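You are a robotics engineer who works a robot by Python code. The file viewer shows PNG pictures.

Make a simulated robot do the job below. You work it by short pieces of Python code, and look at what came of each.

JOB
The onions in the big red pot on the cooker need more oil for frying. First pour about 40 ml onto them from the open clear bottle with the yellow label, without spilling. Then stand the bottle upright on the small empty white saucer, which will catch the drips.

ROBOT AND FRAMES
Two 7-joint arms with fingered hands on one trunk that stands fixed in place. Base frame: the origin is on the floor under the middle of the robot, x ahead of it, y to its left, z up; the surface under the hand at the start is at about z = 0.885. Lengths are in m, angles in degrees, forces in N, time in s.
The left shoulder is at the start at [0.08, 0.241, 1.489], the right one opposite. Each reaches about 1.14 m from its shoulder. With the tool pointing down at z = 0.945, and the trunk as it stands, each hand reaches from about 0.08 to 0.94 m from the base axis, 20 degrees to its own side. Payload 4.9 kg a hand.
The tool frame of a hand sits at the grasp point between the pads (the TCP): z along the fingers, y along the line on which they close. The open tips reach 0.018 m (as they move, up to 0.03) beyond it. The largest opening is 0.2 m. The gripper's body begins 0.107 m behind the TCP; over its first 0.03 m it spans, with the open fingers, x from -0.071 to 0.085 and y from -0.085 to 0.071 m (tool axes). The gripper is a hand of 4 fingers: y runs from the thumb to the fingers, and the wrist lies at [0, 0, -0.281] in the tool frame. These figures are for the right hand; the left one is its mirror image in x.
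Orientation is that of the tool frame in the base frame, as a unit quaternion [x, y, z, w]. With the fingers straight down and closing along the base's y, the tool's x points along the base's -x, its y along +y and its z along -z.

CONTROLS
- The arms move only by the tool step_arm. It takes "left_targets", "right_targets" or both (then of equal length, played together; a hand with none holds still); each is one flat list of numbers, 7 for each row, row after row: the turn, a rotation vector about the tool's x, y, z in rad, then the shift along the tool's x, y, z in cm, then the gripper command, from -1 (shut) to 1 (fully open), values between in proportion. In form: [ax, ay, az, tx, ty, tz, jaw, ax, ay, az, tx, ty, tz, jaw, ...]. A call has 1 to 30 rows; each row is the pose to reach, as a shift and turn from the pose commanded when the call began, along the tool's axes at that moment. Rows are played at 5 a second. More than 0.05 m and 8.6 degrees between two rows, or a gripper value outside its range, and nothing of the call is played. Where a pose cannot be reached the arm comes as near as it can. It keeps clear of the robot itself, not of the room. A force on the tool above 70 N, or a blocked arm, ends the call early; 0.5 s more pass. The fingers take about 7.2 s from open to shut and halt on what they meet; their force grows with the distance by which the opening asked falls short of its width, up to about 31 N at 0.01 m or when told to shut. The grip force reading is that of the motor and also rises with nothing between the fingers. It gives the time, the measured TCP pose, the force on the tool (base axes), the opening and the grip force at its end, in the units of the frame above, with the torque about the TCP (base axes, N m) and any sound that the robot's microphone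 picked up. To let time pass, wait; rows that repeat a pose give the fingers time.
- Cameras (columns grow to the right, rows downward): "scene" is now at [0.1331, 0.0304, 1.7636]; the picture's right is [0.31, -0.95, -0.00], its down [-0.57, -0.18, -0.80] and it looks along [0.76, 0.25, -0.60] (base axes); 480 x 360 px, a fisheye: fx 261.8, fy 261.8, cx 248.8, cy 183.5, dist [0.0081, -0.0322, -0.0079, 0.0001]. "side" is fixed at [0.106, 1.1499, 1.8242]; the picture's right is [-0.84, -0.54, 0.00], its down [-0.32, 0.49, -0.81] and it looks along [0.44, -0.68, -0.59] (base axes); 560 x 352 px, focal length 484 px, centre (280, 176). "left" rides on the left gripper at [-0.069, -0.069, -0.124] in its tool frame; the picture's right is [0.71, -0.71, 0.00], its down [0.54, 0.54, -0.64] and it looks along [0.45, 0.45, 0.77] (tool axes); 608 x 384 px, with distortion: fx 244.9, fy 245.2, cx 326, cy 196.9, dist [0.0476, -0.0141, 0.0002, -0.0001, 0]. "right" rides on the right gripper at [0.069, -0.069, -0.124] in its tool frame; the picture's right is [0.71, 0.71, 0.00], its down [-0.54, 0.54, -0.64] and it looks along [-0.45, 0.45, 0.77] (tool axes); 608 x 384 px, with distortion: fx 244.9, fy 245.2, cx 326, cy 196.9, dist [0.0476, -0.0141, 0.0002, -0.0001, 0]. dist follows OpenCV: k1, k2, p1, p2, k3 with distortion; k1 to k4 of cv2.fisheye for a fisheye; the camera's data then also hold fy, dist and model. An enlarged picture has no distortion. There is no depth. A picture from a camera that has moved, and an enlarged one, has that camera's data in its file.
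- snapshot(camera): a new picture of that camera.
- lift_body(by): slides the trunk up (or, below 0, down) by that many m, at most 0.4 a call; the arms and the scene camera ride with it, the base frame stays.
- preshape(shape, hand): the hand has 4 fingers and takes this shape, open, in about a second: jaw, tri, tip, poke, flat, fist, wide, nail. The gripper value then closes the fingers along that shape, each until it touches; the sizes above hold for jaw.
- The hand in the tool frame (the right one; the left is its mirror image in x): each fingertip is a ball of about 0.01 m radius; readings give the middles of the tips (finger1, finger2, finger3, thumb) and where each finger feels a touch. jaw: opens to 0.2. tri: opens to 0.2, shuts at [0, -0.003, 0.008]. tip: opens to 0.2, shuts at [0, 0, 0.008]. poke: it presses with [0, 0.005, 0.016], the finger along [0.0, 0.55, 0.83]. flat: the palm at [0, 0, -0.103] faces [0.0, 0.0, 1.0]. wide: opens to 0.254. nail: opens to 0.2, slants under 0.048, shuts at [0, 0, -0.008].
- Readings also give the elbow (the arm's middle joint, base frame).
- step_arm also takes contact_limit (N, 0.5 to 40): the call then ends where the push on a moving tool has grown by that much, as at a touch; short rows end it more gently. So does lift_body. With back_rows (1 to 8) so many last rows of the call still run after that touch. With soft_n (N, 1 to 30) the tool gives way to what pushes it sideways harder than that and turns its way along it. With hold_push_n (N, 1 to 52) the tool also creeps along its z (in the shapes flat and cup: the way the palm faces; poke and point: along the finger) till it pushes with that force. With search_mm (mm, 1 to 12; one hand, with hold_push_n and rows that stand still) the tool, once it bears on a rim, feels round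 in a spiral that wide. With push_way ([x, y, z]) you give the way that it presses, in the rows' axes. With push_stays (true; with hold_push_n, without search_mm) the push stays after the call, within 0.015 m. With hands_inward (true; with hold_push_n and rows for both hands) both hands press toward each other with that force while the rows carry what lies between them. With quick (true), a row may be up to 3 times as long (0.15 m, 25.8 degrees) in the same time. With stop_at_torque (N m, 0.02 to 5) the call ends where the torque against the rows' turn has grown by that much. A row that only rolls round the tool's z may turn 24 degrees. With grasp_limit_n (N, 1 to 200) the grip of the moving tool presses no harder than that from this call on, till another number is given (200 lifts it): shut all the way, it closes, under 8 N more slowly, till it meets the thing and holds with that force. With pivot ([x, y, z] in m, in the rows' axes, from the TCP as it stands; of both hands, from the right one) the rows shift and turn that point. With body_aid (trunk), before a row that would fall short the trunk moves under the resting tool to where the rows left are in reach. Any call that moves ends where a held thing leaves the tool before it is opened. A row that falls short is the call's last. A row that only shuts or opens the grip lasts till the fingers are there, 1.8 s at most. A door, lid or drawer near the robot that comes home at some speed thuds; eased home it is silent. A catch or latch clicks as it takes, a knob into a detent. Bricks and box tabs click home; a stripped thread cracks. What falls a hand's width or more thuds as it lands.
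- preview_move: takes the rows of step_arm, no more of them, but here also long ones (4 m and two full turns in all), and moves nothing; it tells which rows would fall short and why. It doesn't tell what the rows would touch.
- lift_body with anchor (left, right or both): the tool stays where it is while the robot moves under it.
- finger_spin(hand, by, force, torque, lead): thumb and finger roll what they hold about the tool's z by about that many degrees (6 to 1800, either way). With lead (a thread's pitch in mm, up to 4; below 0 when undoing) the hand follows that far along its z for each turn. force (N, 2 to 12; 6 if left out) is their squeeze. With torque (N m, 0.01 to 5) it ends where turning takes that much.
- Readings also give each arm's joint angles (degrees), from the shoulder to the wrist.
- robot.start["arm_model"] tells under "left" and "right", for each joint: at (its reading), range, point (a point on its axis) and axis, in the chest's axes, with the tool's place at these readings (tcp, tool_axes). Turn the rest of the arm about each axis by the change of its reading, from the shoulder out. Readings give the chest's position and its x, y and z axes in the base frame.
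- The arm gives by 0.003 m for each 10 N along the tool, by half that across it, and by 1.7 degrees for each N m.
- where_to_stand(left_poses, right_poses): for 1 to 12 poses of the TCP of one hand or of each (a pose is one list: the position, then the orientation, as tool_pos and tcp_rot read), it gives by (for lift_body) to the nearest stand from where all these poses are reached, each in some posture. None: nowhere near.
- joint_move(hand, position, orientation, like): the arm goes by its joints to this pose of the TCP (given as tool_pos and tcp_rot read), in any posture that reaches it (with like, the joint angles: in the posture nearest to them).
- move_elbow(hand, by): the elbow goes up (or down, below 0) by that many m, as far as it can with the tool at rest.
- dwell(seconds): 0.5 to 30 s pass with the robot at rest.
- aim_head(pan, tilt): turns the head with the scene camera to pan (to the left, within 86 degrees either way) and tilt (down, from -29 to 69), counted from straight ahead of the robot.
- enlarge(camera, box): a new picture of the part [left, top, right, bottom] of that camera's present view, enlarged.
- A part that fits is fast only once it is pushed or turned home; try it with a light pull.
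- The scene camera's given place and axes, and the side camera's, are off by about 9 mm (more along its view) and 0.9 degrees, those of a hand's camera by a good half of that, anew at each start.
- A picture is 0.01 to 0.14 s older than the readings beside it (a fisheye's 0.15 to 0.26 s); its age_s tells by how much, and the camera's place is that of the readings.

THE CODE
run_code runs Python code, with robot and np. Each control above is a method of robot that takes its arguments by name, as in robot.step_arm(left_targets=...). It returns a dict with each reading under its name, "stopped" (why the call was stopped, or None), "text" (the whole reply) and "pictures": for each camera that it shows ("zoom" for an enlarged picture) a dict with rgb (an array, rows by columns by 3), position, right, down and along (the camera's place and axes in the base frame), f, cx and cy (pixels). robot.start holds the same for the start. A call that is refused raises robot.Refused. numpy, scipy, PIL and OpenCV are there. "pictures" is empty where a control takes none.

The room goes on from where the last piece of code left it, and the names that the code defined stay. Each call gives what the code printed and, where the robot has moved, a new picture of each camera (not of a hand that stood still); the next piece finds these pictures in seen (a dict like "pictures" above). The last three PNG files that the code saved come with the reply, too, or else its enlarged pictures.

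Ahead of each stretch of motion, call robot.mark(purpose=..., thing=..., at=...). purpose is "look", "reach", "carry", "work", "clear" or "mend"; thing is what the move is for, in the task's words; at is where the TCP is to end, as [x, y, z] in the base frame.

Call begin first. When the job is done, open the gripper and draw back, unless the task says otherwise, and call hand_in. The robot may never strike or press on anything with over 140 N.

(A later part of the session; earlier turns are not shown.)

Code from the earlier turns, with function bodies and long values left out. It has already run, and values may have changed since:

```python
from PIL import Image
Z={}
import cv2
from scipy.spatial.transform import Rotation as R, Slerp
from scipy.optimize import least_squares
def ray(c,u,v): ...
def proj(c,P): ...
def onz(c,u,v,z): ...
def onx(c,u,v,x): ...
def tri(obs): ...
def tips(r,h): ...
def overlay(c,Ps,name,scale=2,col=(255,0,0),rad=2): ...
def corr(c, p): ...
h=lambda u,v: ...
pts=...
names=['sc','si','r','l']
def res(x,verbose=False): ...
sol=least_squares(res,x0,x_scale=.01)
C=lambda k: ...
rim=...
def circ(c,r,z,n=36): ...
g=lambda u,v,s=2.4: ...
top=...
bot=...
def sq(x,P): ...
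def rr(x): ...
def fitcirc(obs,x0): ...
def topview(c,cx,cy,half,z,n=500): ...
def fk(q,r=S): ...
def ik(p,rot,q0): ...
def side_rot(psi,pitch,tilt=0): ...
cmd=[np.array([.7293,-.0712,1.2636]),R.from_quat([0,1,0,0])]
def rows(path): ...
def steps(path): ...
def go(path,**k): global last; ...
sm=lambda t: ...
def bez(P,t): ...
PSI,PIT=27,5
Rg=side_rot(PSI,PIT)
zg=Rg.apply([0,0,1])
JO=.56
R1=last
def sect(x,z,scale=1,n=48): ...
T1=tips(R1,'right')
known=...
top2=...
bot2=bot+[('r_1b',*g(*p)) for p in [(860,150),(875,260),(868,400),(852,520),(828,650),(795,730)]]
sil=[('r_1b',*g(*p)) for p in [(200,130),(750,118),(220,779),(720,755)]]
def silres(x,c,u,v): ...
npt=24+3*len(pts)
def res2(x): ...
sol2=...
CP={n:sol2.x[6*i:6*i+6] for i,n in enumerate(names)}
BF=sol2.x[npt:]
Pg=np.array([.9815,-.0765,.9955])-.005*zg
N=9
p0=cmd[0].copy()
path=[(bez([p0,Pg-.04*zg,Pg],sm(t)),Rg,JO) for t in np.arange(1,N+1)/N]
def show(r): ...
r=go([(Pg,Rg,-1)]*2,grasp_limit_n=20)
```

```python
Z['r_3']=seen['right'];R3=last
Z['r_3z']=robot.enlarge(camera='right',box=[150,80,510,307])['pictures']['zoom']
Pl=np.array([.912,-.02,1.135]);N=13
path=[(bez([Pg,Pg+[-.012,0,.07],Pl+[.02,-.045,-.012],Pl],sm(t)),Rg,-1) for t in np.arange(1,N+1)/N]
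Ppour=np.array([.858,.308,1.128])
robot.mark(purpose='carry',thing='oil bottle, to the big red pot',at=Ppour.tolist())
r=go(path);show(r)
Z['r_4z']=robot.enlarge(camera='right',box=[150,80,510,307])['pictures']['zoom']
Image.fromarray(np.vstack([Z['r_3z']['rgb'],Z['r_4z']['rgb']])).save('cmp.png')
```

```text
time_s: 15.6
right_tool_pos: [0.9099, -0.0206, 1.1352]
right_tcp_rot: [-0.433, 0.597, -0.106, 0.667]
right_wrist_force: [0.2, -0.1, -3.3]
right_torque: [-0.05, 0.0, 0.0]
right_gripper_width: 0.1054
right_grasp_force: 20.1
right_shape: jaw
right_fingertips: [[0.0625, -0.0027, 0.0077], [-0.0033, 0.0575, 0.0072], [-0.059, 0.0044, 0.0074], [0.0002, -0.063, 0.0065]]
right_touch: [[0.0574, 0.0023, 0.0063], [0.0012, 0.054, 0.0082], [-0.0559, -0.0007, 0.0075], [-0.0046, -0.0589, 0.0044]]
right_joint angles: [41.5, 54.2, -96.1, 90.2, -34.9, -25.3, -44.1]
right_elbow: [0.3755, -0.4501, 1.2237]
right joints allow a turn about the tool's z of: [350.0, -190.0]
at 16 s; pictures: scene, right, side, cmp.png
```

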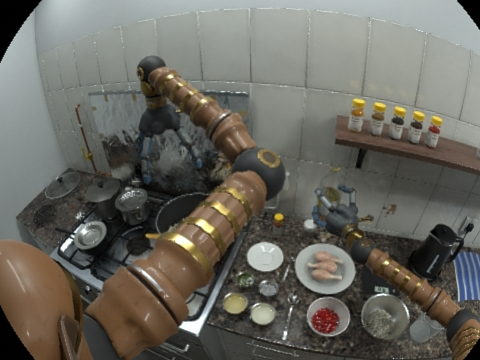

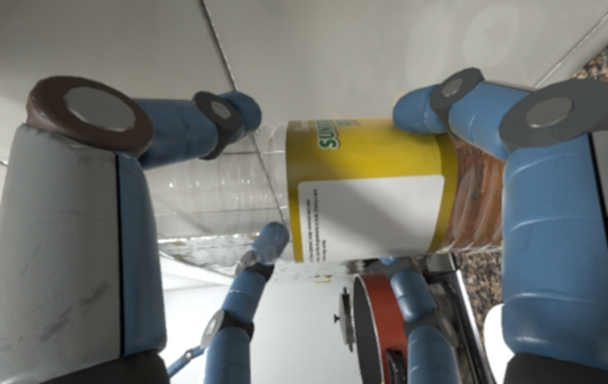

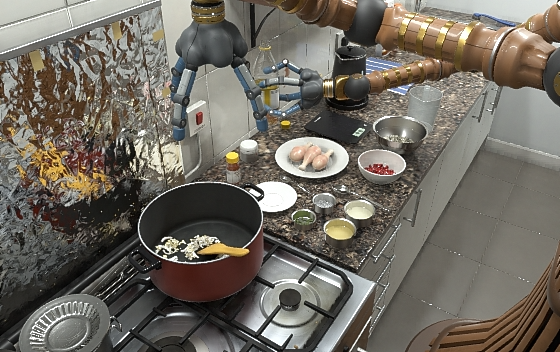

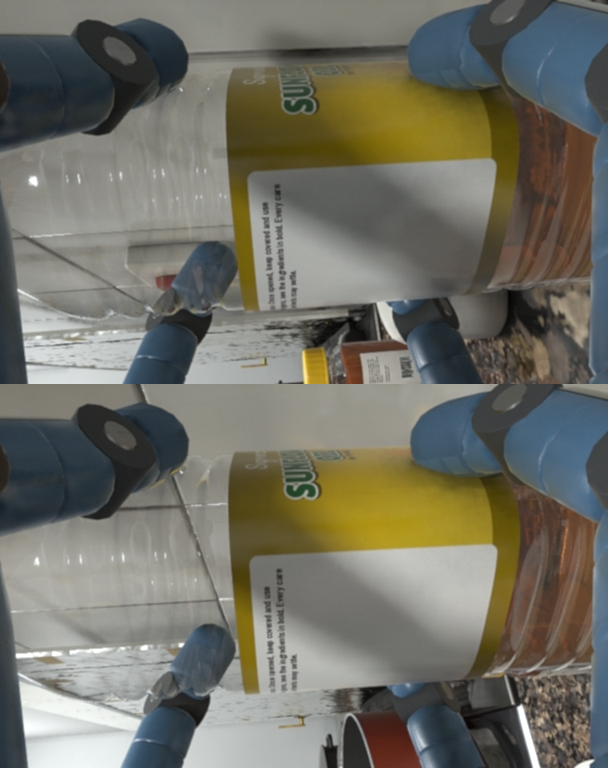

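```python
MOUTH=Rg.inv().apply(np.array([.9812,-.0776,1.155])-np.array([.9763,-.0798,.9985]))
BASE=Rg.inv().apply(np.array([.9812,-.0776,.885])-np.array([.9763,-.0798,.9985]))
print(MOUTH,BASE)
PS2=20
for t in (0,60,80,92): print(t,Ppour+side_rot(PS2,PIT,t).apply(MOUTH),Ppour+side_rot(PS2,PIT,t).apply(BASE))
N=22;p0=cmd[0].copy()
path2=[(bez([p0,p0+[-.025,.1,.01],Ppour+[.005,-.1,.012],Ppour],sm(t)),side_rot(PSI+(PS2-PSI)*sm(t),PIT,60*sm((t-.35)/.65)),-1) for t in np.arange(1,N+1)/N]
print(steps(path2))
print(robot.preview_move(right_targets=rows(path2+[(Ppour,side_rot(PS2,PIT,t),-1) for t in (68,76,84,92,100)]))['text'])
print('onion cluster',tri([(C('l_p'),368,17),(C('si_p'),273,190)]),[onz(C('si_p'),240,188,z) for z in (.91,.92,.93)])
```

```text
[-0.1104 -0.1108 -0.0083] [0.0798 0.0794 0.0152]
0 [0.8631 0.3096 1.2845] [0.8631 0.3096 1.0145]
60 [0.8167 0.4371 1.2065] [0.8967 0.2173 1.0715]
80 [0.8103 0.4546 1.1554] [0.9013 0.2048 1.1086]
92 [0.8095 0.4568 1.1228] [0.9018 0.2033 1.1322]
(np.float64(0.02360156774644624), np.float64(6.282988908949798))
every row is in reach
right fingertips at the last pose, as now bent (base frame): [[0.871, 0.277, 1.182], [0.876, 0.265, 1.093], [0.856, 0.339, 1.079], [0.85, 0.359, 1.166]]
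onion cluster (array([0.7414, 0.4502, 0.9395]), array([0.0127, 0.0127])) [array([0.806 , 0.4541, 0.91  ]), array([0.7984, 0.4617, 0.92  ]), array([0.7908, 0.4693, 0.93  ])]
at 16 s; pictures: scene, side
```

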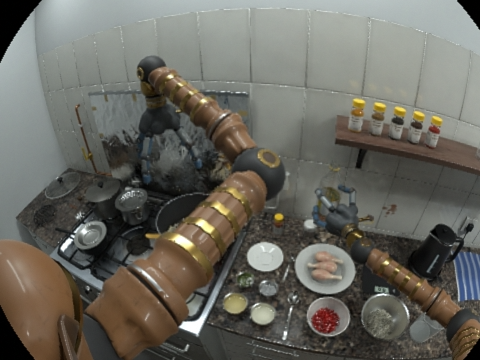

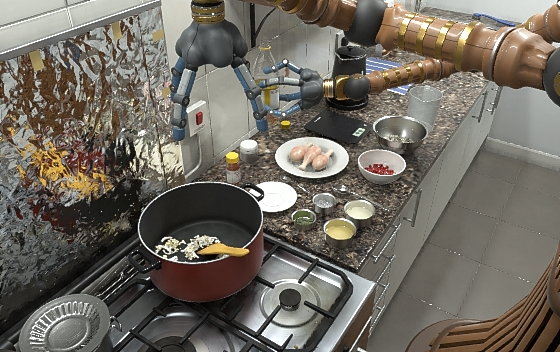

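```python
robot.mark(purpose='carry',thing='oil bottle, to the big red pot',at=Ppour.tolist())
r=go(path2);show(r)
W0=robot.dwell(seconds=4);show(W0)
Z['si_5']=robot.enlarge(camera='side',box=[125,115,305,275])['pictures']['zoom']
Z['r_5z']=robot.enlarge(camera='right',box=[150,80,510,307])['pictures']['zoom']
overlay(C('si_5'),[np.array(r['right_tool_pos'])+R.from_quat(r['right_tcp_rot']).apply(MOUTH)],'a.png',scale=2);overlay(C('r_5z'),None,'b.png',scale=2)
```

```text
time_s: 21.0
right_tool_pos: [0.8555, 0.3081, 1.1276]
right_tcp_rot: [0.629, -0.358, 0.485, -0.491]
right_wrist_force: [-0.5, 0.0, -3.0]
right_torque: [0.1, 0.04, -0.02]
right_gripper_width: 0.1054
right_grasp_force: 20.4
right_shape: jaw
right_fingertips: [[0.0617, -0.002, 0.0075], [-0.0033, 0.0575, 0.0072], [-0.059, 0.0044, 0.0074], [0.0002, -0.063, 0.0065]]
right_touch: [[0.0573, 0.0031, 0.0062], [0.0001, 0.0543, 0.0078], [-0.0555, -0.0008, 0.0087], [-0.0052, -0.0587, 0.0061]]
right_joint angles: [-8.2, 64.5, -99.8, 65.7, -26.8, -64.3, -85.6]
right_elbow: [0.4708, -0.1417, 1.2903]
right joints allow a turn about the tool's z of: [290.0, -120.0]
time_s: 25.0
right_tool_pos: [0.8559, 0.3079, 1.1278]
right_tcp_rot: [0.629, -0.358, 0.485, -0.491]
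right_wrist_force: [-0.3, 0.3, -3.4]
right_mean force: [0.01, 0.1, -2.72]
right_torque: [0.15, 0.06, -0.01]
right_gripper_width: 0.1054
right_grasp_force: 19.9
right_shape: jaw
right_fingertips: [[0.0617, -0.002, 0.0075], [-0.0033, 0.0575, 0.0072], [-0.059, 0.0044, 0.0074], [0.0002, -0.063, 0.0065]]
right_touch: [[0.0574, 0.0025, 0.0067], [0.0001, 0.0541, 0.0084], [-0.0544, -0.0001, 0.0084], [-0.0054, -0.0589, 0.0059]]
right_joint angles: [-8.2, 64.5, -99.7, 65.6, -26.8, -64.3, -85.6]
right_elbow: [0.471, -0.1399, 1.2921]
at 25 s; pictures: scene, right, side, a.png, b.png
```

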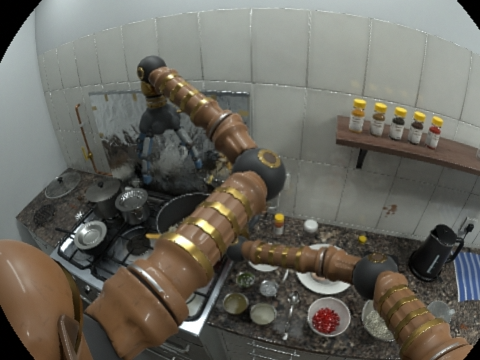

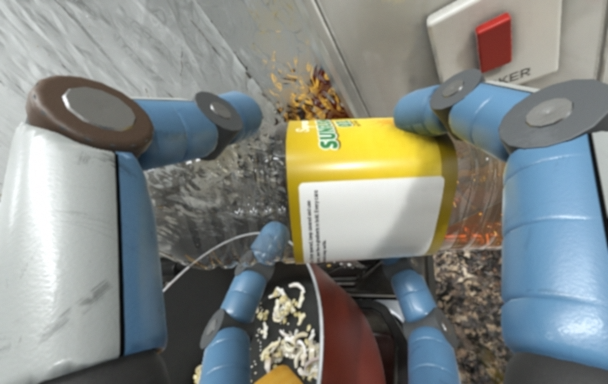

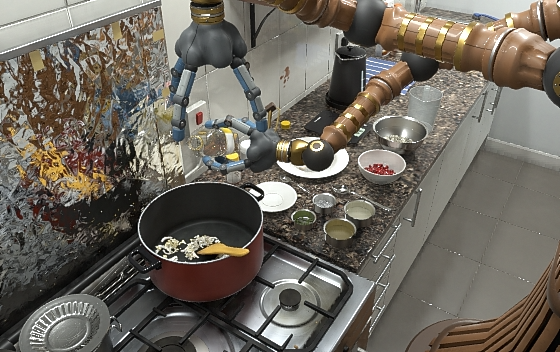

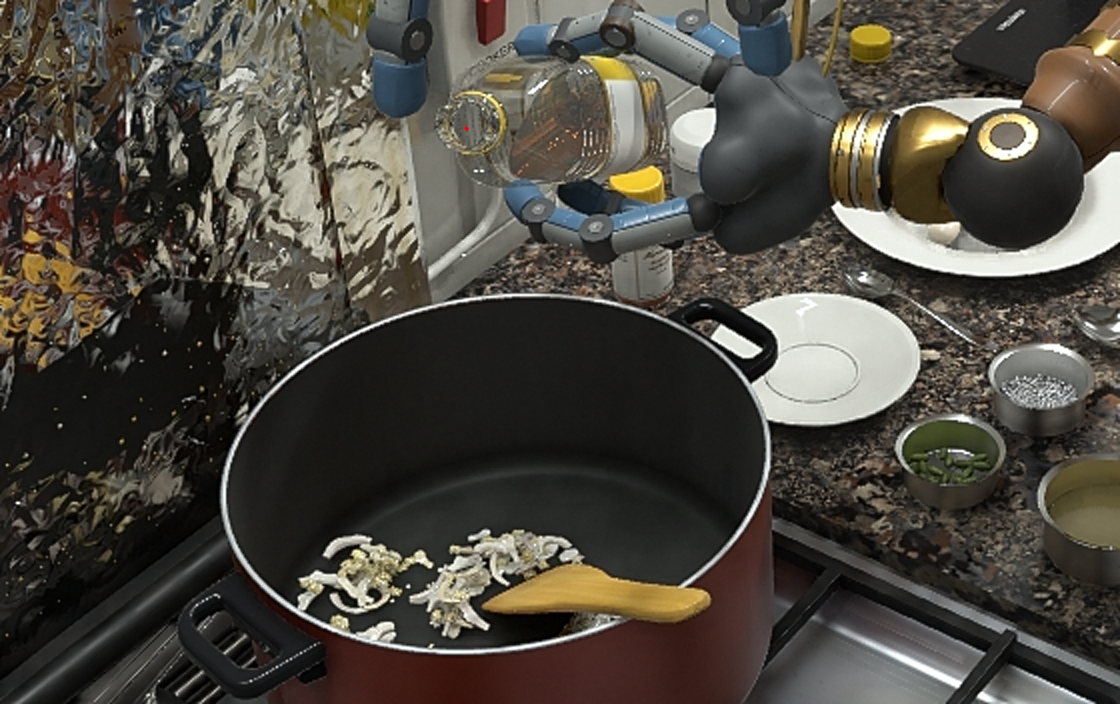

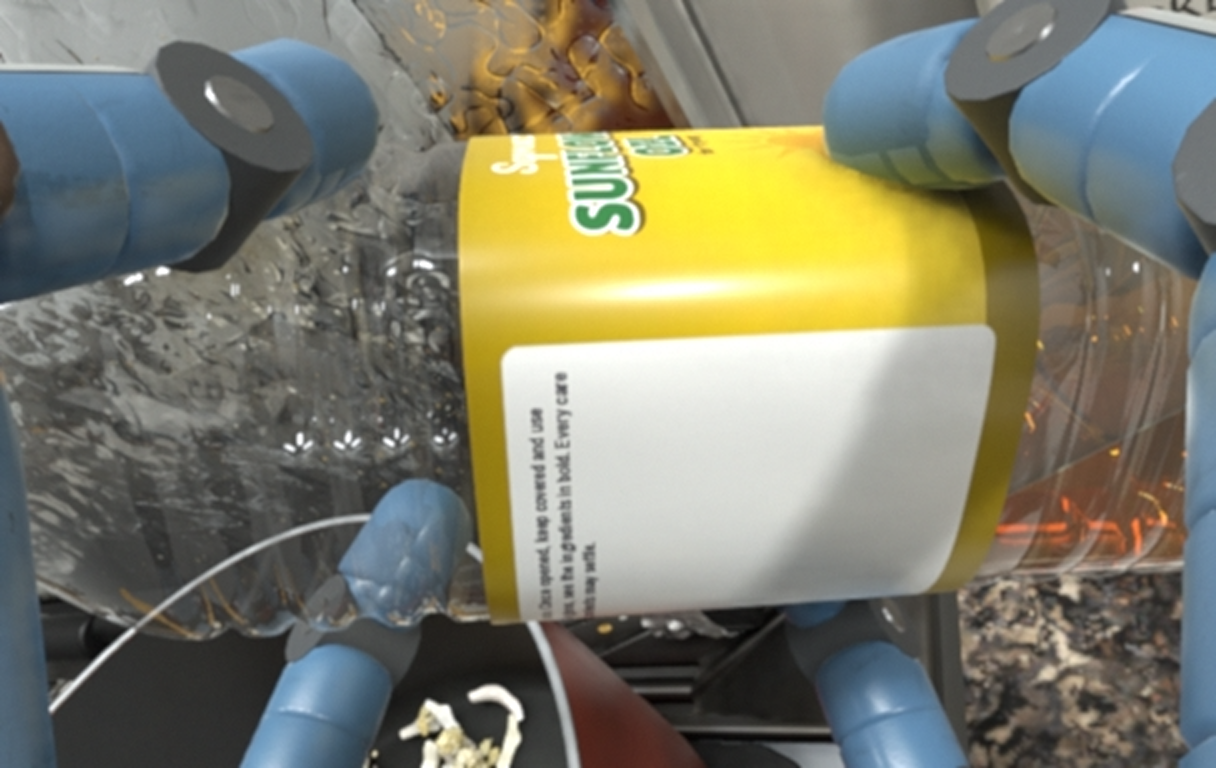

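```python
print(W0['left_mean force'],R3['left_mean force'])
R5=W0
c=C('r_1a')
for p in [(350,388),(430,350),(500,310),(600,248),(680,203),(750,181),(385,583),(450,600),(520,630),(600,668),(700,720),(780,745),(820,181),(865,194),(905,177),(950,191),(200,600)]:
    o,d=ray(c,*g(*p));t=((BF[:2]-o[:2])@d[:2])/(d[:2]@d[:2]);P=o+t*d
    n=np.array([-d[1],d[0]]);a=np.arctan2(n[1],n[0])-BF[2];q=BF[4]/(BF[4]-1)
    print(p,round(P[2]-.885,4),round(np.linalg.norm(P[:2]-BF[:2]),4),'support factor',round((abs(np.cos(a))**q+abs(np.sin(a))**q)**(1/q),3))
Z['r_5a']=robot.enlarge(camera='right',box=[400,170,530,260])['pictures']['zoom']
Z['si_5a']=robot.enlarge(camera='side',box=[180,112,260,162])['pictures']['zoom']
overlay(C('r_5a'),None,'a.png',scale=2);overlay(C('si_5a'),None,'b.png',scale=2)
# bottle's pose in the hand, from the label's edges
def toolcam(c,r):
    Rt=R.from_quat(r['right_tcp_rot']);d=dict(c)
    d['position']=np.array([.069,-.069,-.124]);s=2**-.5;ca,sa=np.cos(np.radians(40)),np.sin(np.radians(40))
    d['right']=np.array([s,s,0]);d['down']=np.array([-s*ca,s*ca,-sa]);d['along']=np.array([-s*sa,s*sa,ca])
    return corr(d,CP['r'])
Rb0=Rg.inv()*R.from_euler('z',40,degrees=True)
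def bpose(x): return BASE+x[:3],Rb0*R.from_rotvec(x[3:6])
def bsect(x,z,a=BF[3],n=120):
    p,Rb=bpose(x);return p+Rb.apply(sect([0,0,0,a,BF[4]],z,n=n))
def cdist(A,u,v):
    Bv=np.roll(A,-1,0)-A;t=np.clip((([u,v]-A)*Bv).sum(1)/(Bv*Bv).sum(1),0,1)
    D=A+t[:,None]*Bv-[u,v];i=np.argmin((D*D).sum(1));return (D[i,0]*Bv[i,1]-D[i,1]*Bv[i,0])/np.linalg.norm(Bv[i])
tc=toolcam(Z['r_5z'],R5)
def bcam(tc,x):
    p,Rb=bpose(x);d=dict(tc);d['position']=Rb.inv().apply(tc['position']-p)
    for k in('right','down','along'): d[k]=Rb.inv().apply(tc[k])
    return d
# label corners as found in the side view before the grasp
def hit(c,u,v,b):
    o,d=ray(c,u,v);ts=np.arange(.05,.4,.0001);P=o+ts[:,None]*d;D=P[:,:2]-b[:2];cs,sn=np.cos(b[2]),np.sin(b[2])
    e=(abs(cs*D[:,0]+sn*D[:,1])**b[4]+abs(-sn*D[:,0]+cs*D[:,1])**b[4])**(1/b[4])-b[3]
    i=np.argmax(e<0);return P[i] if e[i]<0 else None
cor=[R.from_euler('z',-BF[2]).apply(hit(C('r_1b'),*g(*p),BF)-[BF[0],BF[1],.885]) for p in [(234,284),(822,267)]]
def rr(x):
    bc=bcam(tc,x);A=proj(tc,bsect(x,BF[5]-.885));Bm=proj(tc,bsect(x,BF[6]-.885))
    r=[cdist(A,*h(*p)) for p in [(463,170),(458,260),(466,380),(477,500),(487,600)]]+[cdist(Bm,*h(*p)) for p in [(1038,240),(1033,340),(1015,450),(992,545)]]
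    r+=[silres([0,0,0,BF[3],BF[4]],bc,*h(*p))/.0003 for p in [(480,137),(810,127),(510,623),(930,594)]]
    r+=list((proj(bc,cor)-[h(499,348),h(994,323)]).ravel())
    return np.r_[r,x[:3]/.003,x[3:5]/.02]
s=least_squares(rr,np.zeros(6),x_scale=[.01]*3+[.1]*3);BX=s.x;print(BX[:3],np.degrees(BX[3:]),s.fun)
```

```text
[-0.12, 0.05, 0.06] [0.15, -0.21, -0.07]
(350, 388) 0.2417 0.0148 support factor 1.001
(430, 350) 0.2293 0.0196 support factor 1.001
(500, 310) 0.2183 0.0247 support factor 1.004
(600, 248) 0.2027 0.0325 support factor 1.012
(680, 203) 0.1905 0.038 support factor 1.018
(750, 181) 0.1804 0.0406 support factor 1.021
(385, 583) 0.2415 0.0134 support factor 1.03
(450, 600) 0.2321 0.0163 support factor 1.034
(520, 630) 0.222 0.0213 support factor 1.04
(600, 668) 0.2104 0.0276 support factor 1.048
(700, 720) 0.1956 0.0363 support factor 1.059
(780, 745) 0.1834 0.0408 support factor 1.064
(820, 181) 0.1707 0.0403 support factor 1.021
(865, 194) 0.1645 0.0386 support factor 1.019
(905, 177) 0.1587 0.0406 support factor 1.021
(950, 191) 0.1524 0.0387 support factor 1.019
(200, 600) 0.2689 0.0147 support factor 1.032
[-0.0004 -0.0006  0.0011] [-0.4377  1.4891 -0.7443] [-0.7681 -0.3543  0.0366 -0.7595 -1.9115  2.0839 -1.2048  0.4781  1.26   -1.1935 -3.0167 -2.3104 -3.7006  0.252  -1.0038 -1.4647 -0.4773 -0.1377 -0.1935
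  0.3685 -0.382   1.2995]
at 25 s; pictures: a.png, b.png
```

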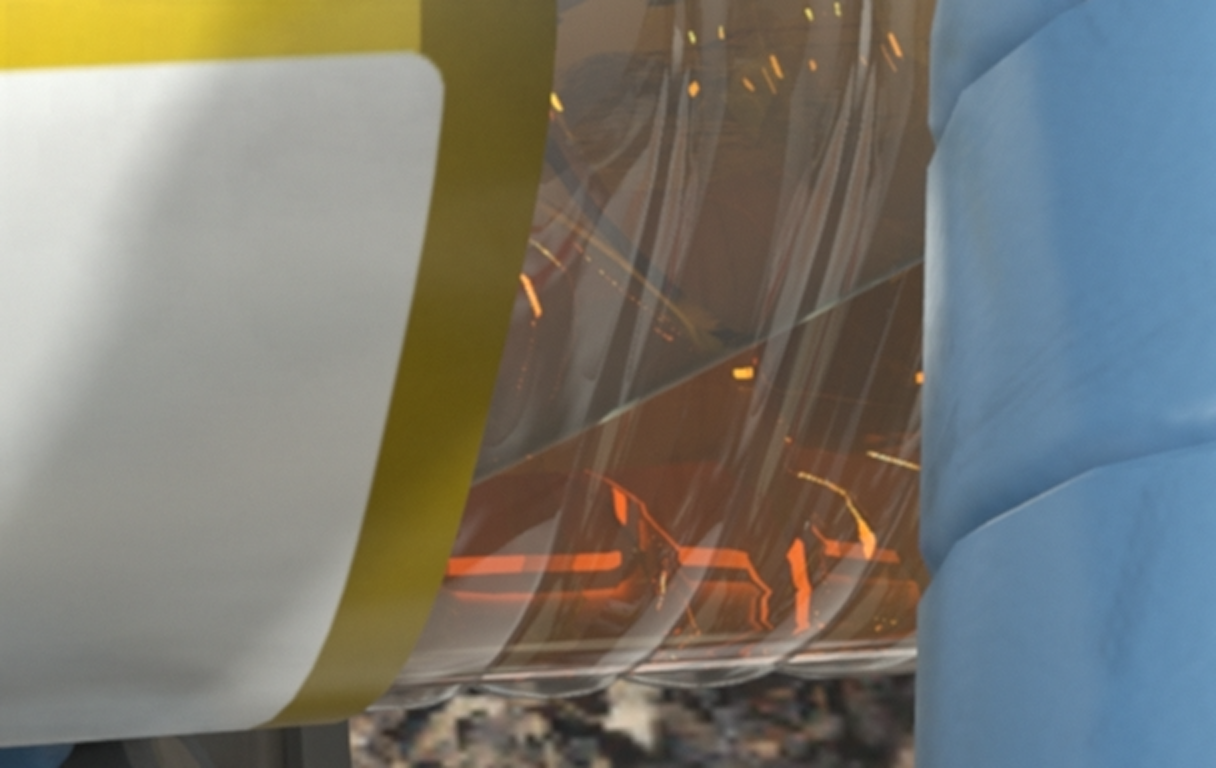

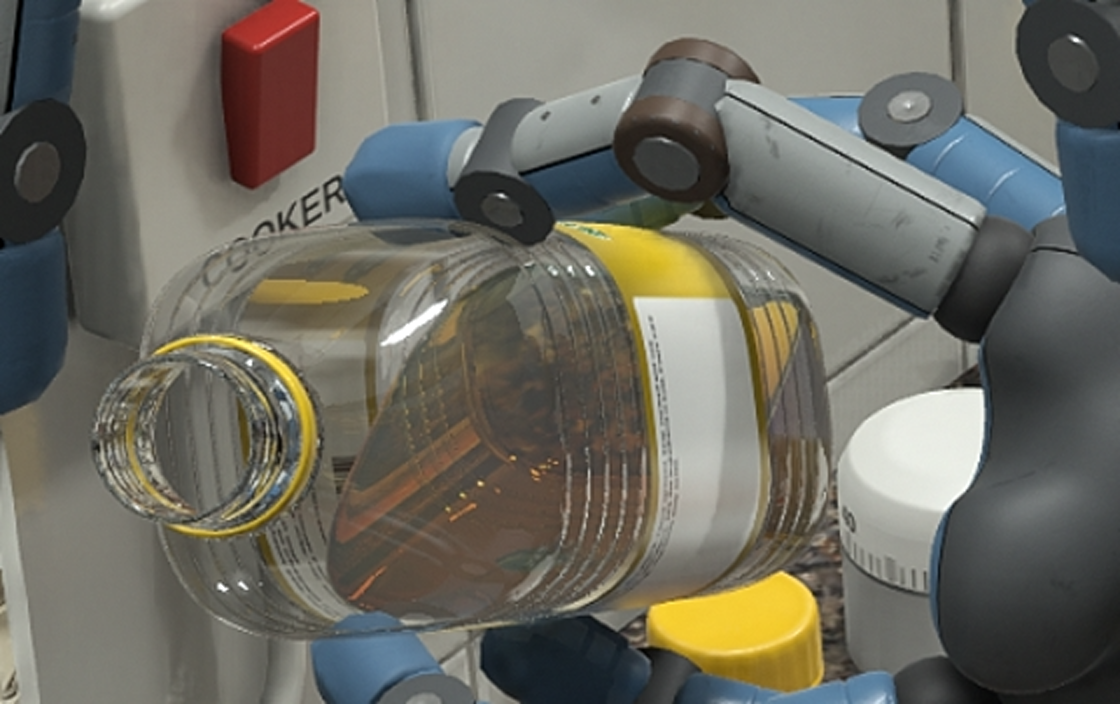

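```python
from scipy.optimize import brentq
HS=[0,.003,.012,.18,.19,.2,.21,.22,.23,.24,.245,.27];AS=[.03,.033,.0372,.0372,.035,.031,.0263,.0213,.0168,.013,.012,.012]
aof=lambda z:np.interp(z,HS,AS);nof=lambda z:np.interp(z,[.18,.24],[3.35,2])
def inside(P):
    n=nof(P[:,2]);return (abs(P[:,0])**n+abs(P[:,1])**n)**(1/n)-aof(P[:,2])
rng=np.random.default_rng(0);Q=rng.uniform([-.038,-.038,.003],[.038,.038,.27],(1200000,3));dv=.076**2*.267/len(Q)*1e6;Q=Q[inside(Q)<0];print('capacity',len(Q)*dv)
def upb(Rt): return (Rt*bpose(BX)[1]).inv().apply([0,0,1])
def vol(up,lev): return (Q@up<lev).sum()*dv
def level(up,V): return np.partition(Q@up,int(V/dv))[int(V/dv)]
def gauge(c,Rt,uvs):
    bc=bcam(toolcam(c,R5),BX);up=upb(Rt);out=[]
    for u,v in uvs:
        o,d=ray(bc,u,v);P=o+np.arange(.05,.35,.00005)[:,None]*d;e=inside(P);i=np.argmax(e<0)
        out.append((round(float(P[i,2]),3),round(float(vol(up,P[i]@up)),1)) if e[i]<0 else None)
    return out
print(gauge(Z['r_5a'],cmd[1],[h(*p) for p in [(480,482),(610,417),(760,342),(915,262)]]))
def crest(up): return max(z*up[2]-.012*np.hypot(up[0],up[1]) for z in (.245,.27))
for t in range(84,101):
    up=upb(side_rot(PS2,PIT,t));print(t,round(np.degrees(np.arccos(up[2])),2),round(vol(up,crest(up))),'head mm',round((level(up,280)-crest(up))*1000,1))
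```

```text
capacity 1046.72555036
[(0.052, 247.6), (0.045, 249.1), (0.037, 250.4), (0.029, 252.6)]
84 84.75 556 head mm -17.4
85 85.75 511 head mm -14.5
86 86.75 465 head mm -11.6
87 87.75 419 head mm -8.8
88 88.75 375 head mm -5.9
89 89.75 330 head mm -3.1
90 90.75 291 head mm -0.7
91 91.75 254 head mm 1.6
92 92.75 219 head mm 3.8
93 93.75 184 head mm 6.0
94 94.75 151 head mm 8.2
95 95.75 121 head mm 10.3
96 96.75 96 head mm 12.5
97 97.75 76 head mm 14.6
98 98.75 62 head mm 16.7
99 99.75 50 head mm 18.8
100 100.75 41 head mm 20.8
at 25 s; pictures: none, as the robot has not moved
```

```python
TILT=60
def tiltpath(t0,t1,n): return [(Ppour,side_rot(PS2,PIT,t0+(t1-t0)*sm(t)),-1) for t in np.arange(1,n+1)/n]
robot.mark(purpose='work',thing='pour about 40 ml of oil onto the onions in the red pot',at=Ppour.tolist())
r=go(tiltpath(60,87,14));TILT=87;show(r)
def views(tag):
    Z['r_'+tag+'a']=robot.enlarge(camera='right',box=[400,170,530,260])['pictures']['zoom']
    Z['r_'+tag+'b']=robot.enlarge(camera='right',box=[150,180,310,280])['pictures']['zoom']
    Z['si_'+tag+'a']=robot.enlarge(camera='side',box=[180,132,260,182])['pictures']['zoom']
    Z['si_'+tag]=robot.enlarge(camera='side',box=[125,115,305,275])['pictures']['zoom']
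    up=lambda k:cv2.resize(np.ascontiguousarray(Z[k]['rgb']),None,fx=2,fy=2,interpolation=cv2.INTER_CUBIC)
    Image.fromarray(up('r_'+tag+'a')).save('a.png');Image.fromarray(up('r_'+tag+'b')).save('b.png')
    Image.fromarray(np.vstack([up('si_'+tag+'a'),up('si_'+tag)])).save('c.png')
views('6')
```

```text
time_s: 28.0
right_tool_pos: [0.8555, 0.3071, 1.1299]
right_tcp_rot: [0.68, -0.202, 0.6, -0.37]
right_wrist_force: [1.3, 0.2, -2.4]
right_torque: [0.06, 0.03, 0.02]
right_gripper_width: 0.1025
right_grasp_force: 19.9
right_shape: jaw
right_fingertips: [[0.0583, -0.0046, 0.0072], [-0.0058, 0.0575, 0.0066], [-0.058, 0.0067, 0.007], [0.0002, -0.0612, 0.0068]]
right_touch: [[0.0543, -0.0006, 0.006], [-0.0003, 0.054, 0.008], [-0.0547, 0.0016, 0.0075], [-0.0047, -0.0561, 0.0058]]
right_joint angles: [-10.1, 68.1, -106.9, 64.2, -24.3, -67.6, -105.9]
right_elbow: [0.4779, -0.132, 1.3139]
right joints allow a turn about the tool's z of: [310.0, -90.0]
at 30 s; pictures: scene, right, side, a.png, b.png, c.png
```

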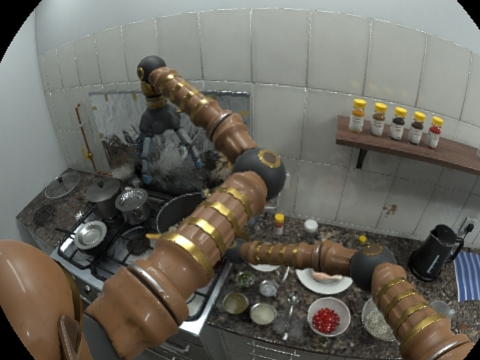

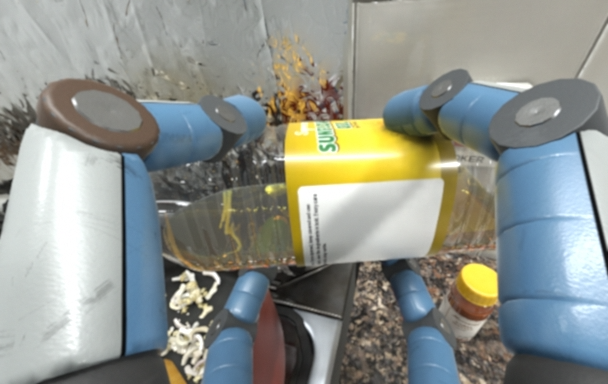

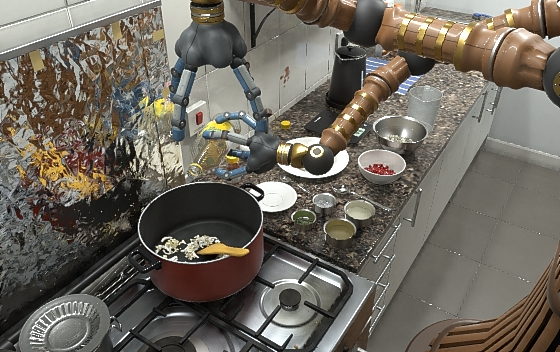

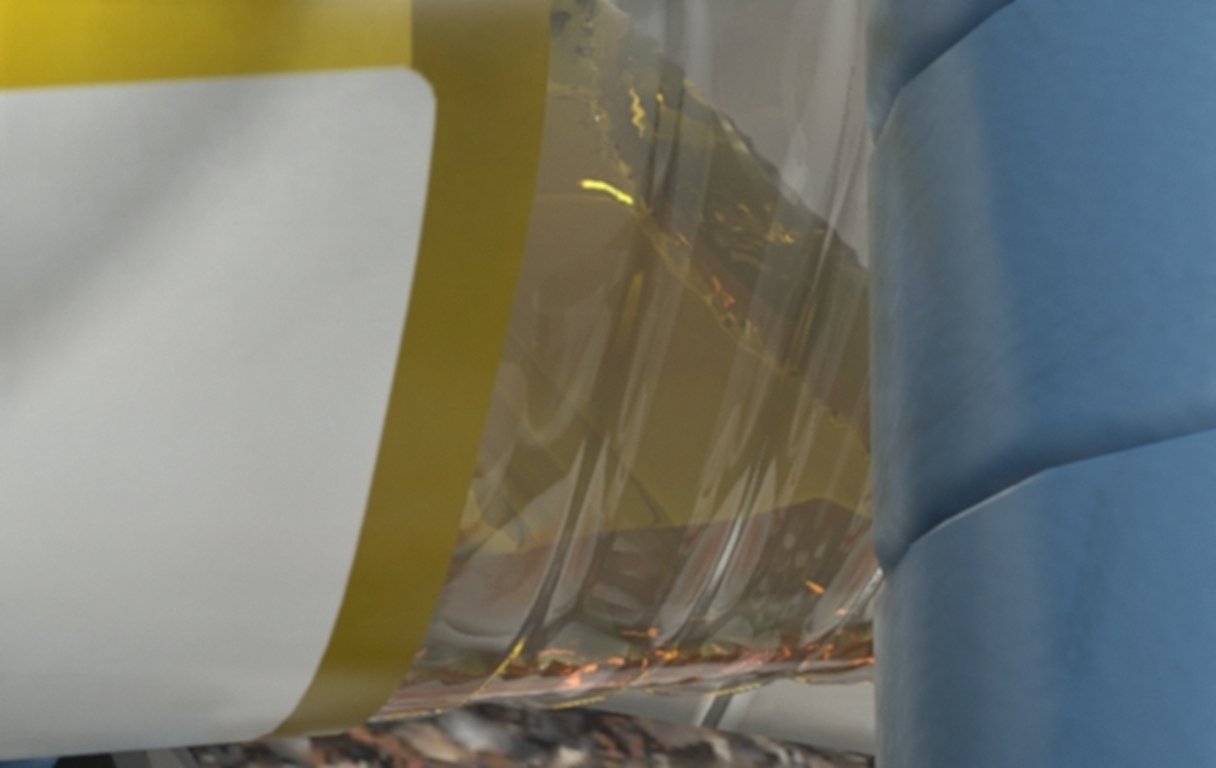

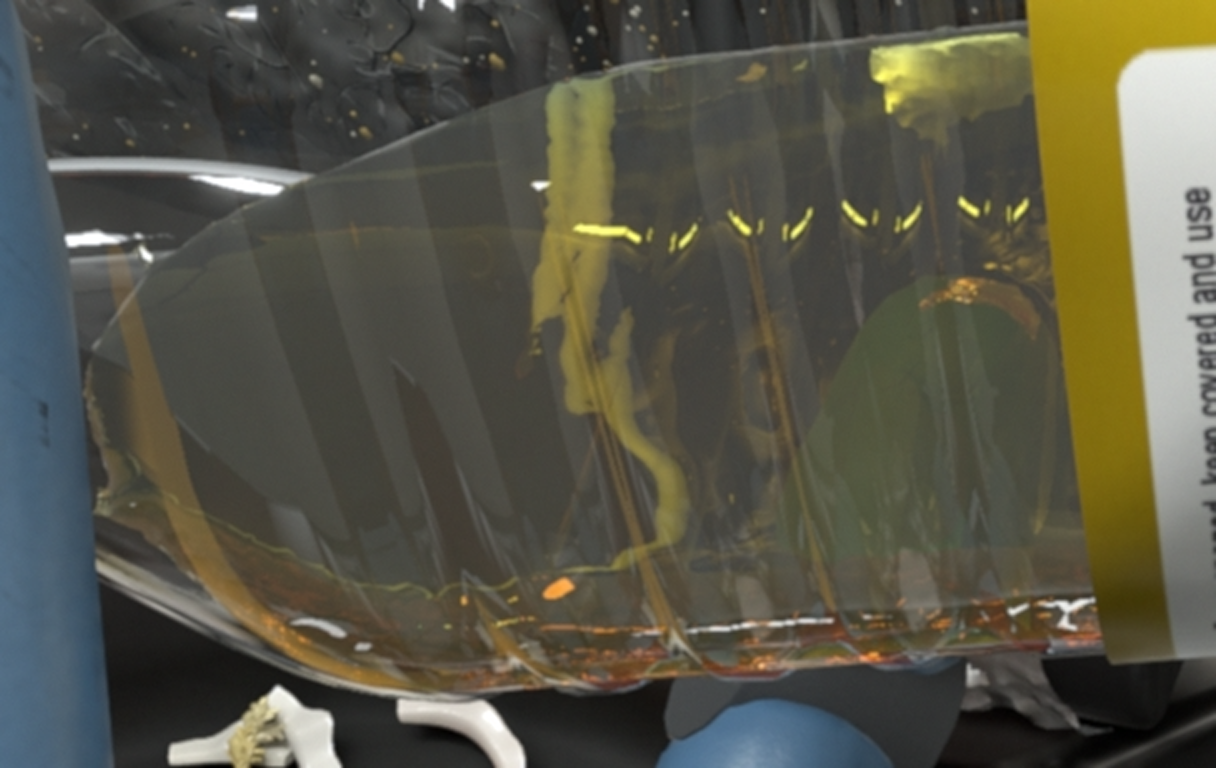

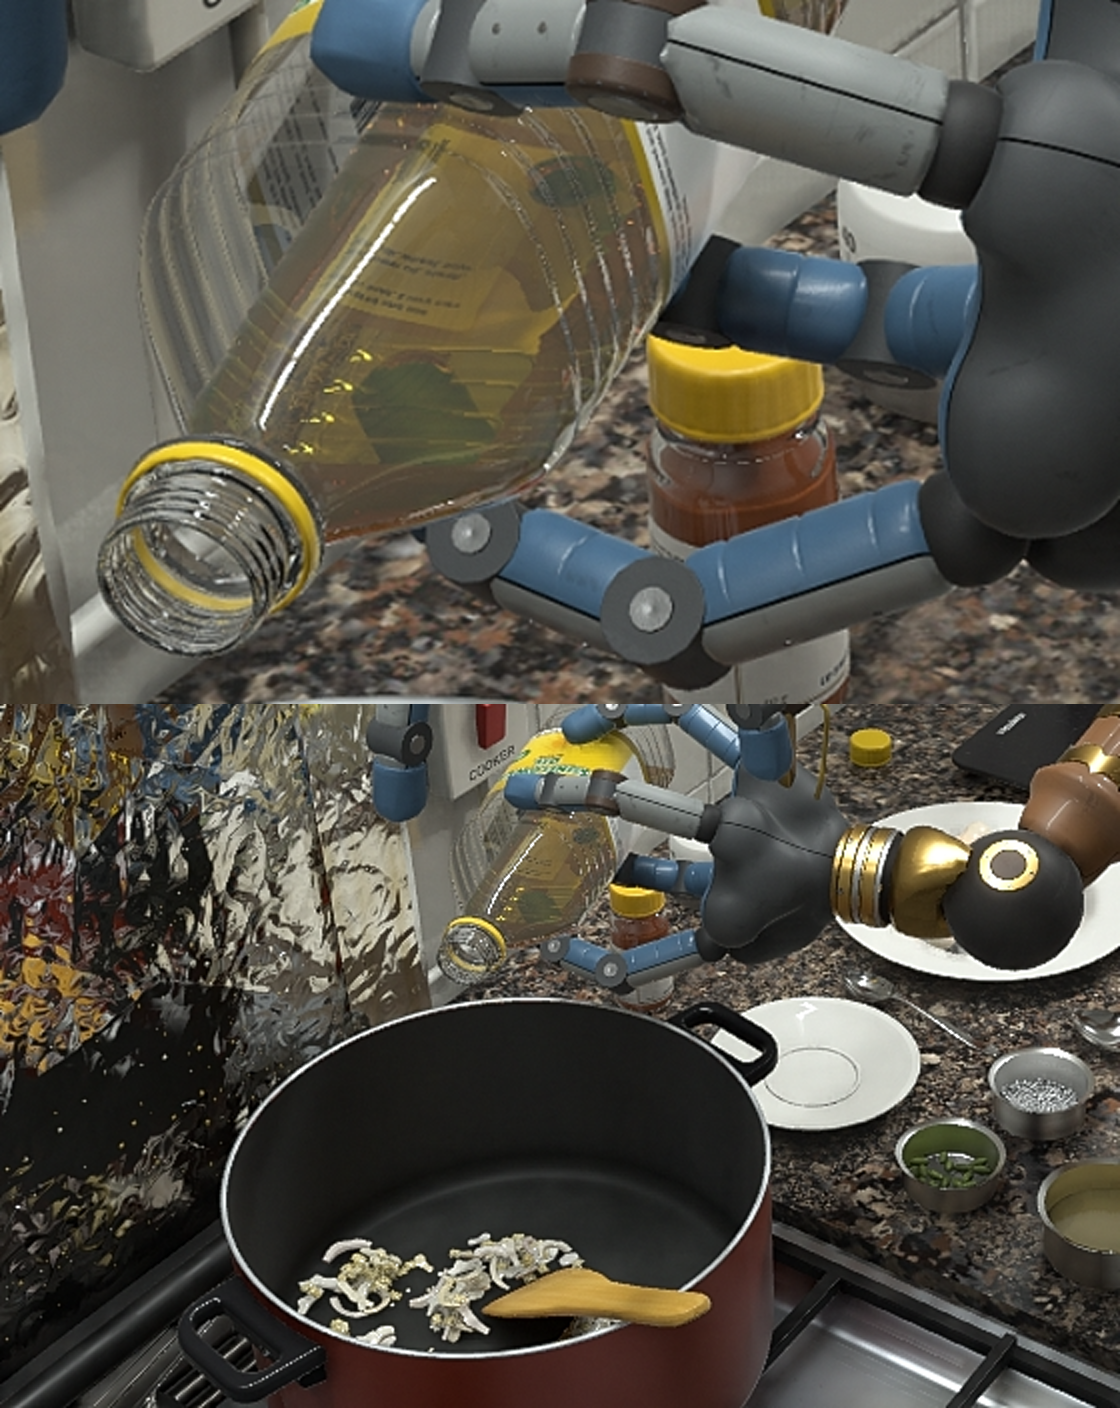

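```python
W1=robot.dwell(seconds=5);show(W1);print(W1['left_mean force'])
views('7')
```

```text
time_s: 34.8
right_tool_pos: [0.8555, 0.307, 1.1297]
right_tcp_rot: [0.68, -0.202, 0.6, -0.37]
right_wrist_force: [0.6, 0.1, -2.7]
right_mean force: [0.07, -0.02, -2.82]
right_torque: [0.03, 0.01, 0.02]
right_gripper_width: 0.1016
right_grasp_force: 20.3
right_shape: jaw
right_fingertips: [[0.0583, -0.0046, 0.0072], [-0.0045, 0.0592, 0.007], [-0.0589, 0.0088, 0.0073], [0.0004, -0.0606, 0.0075]]
right_touch: [[0.0534, -0.0014, 0.0061], [-0.0015, 0.054, 0.0076], [-0.0544, 0.0037, 0.008], [-0.0054, -0.0562, 0.0059]]
right_joint angles: [-10.1, 68.1, -106.8, 64.2, -24.3, -67.6, -105.9]
right_elbow: [0.4778, -0.1307, 1.3125]
[0.02, 0.1, 0.06]
at 35 s; pictures: scene, side, a.png, b.png, c.png
```

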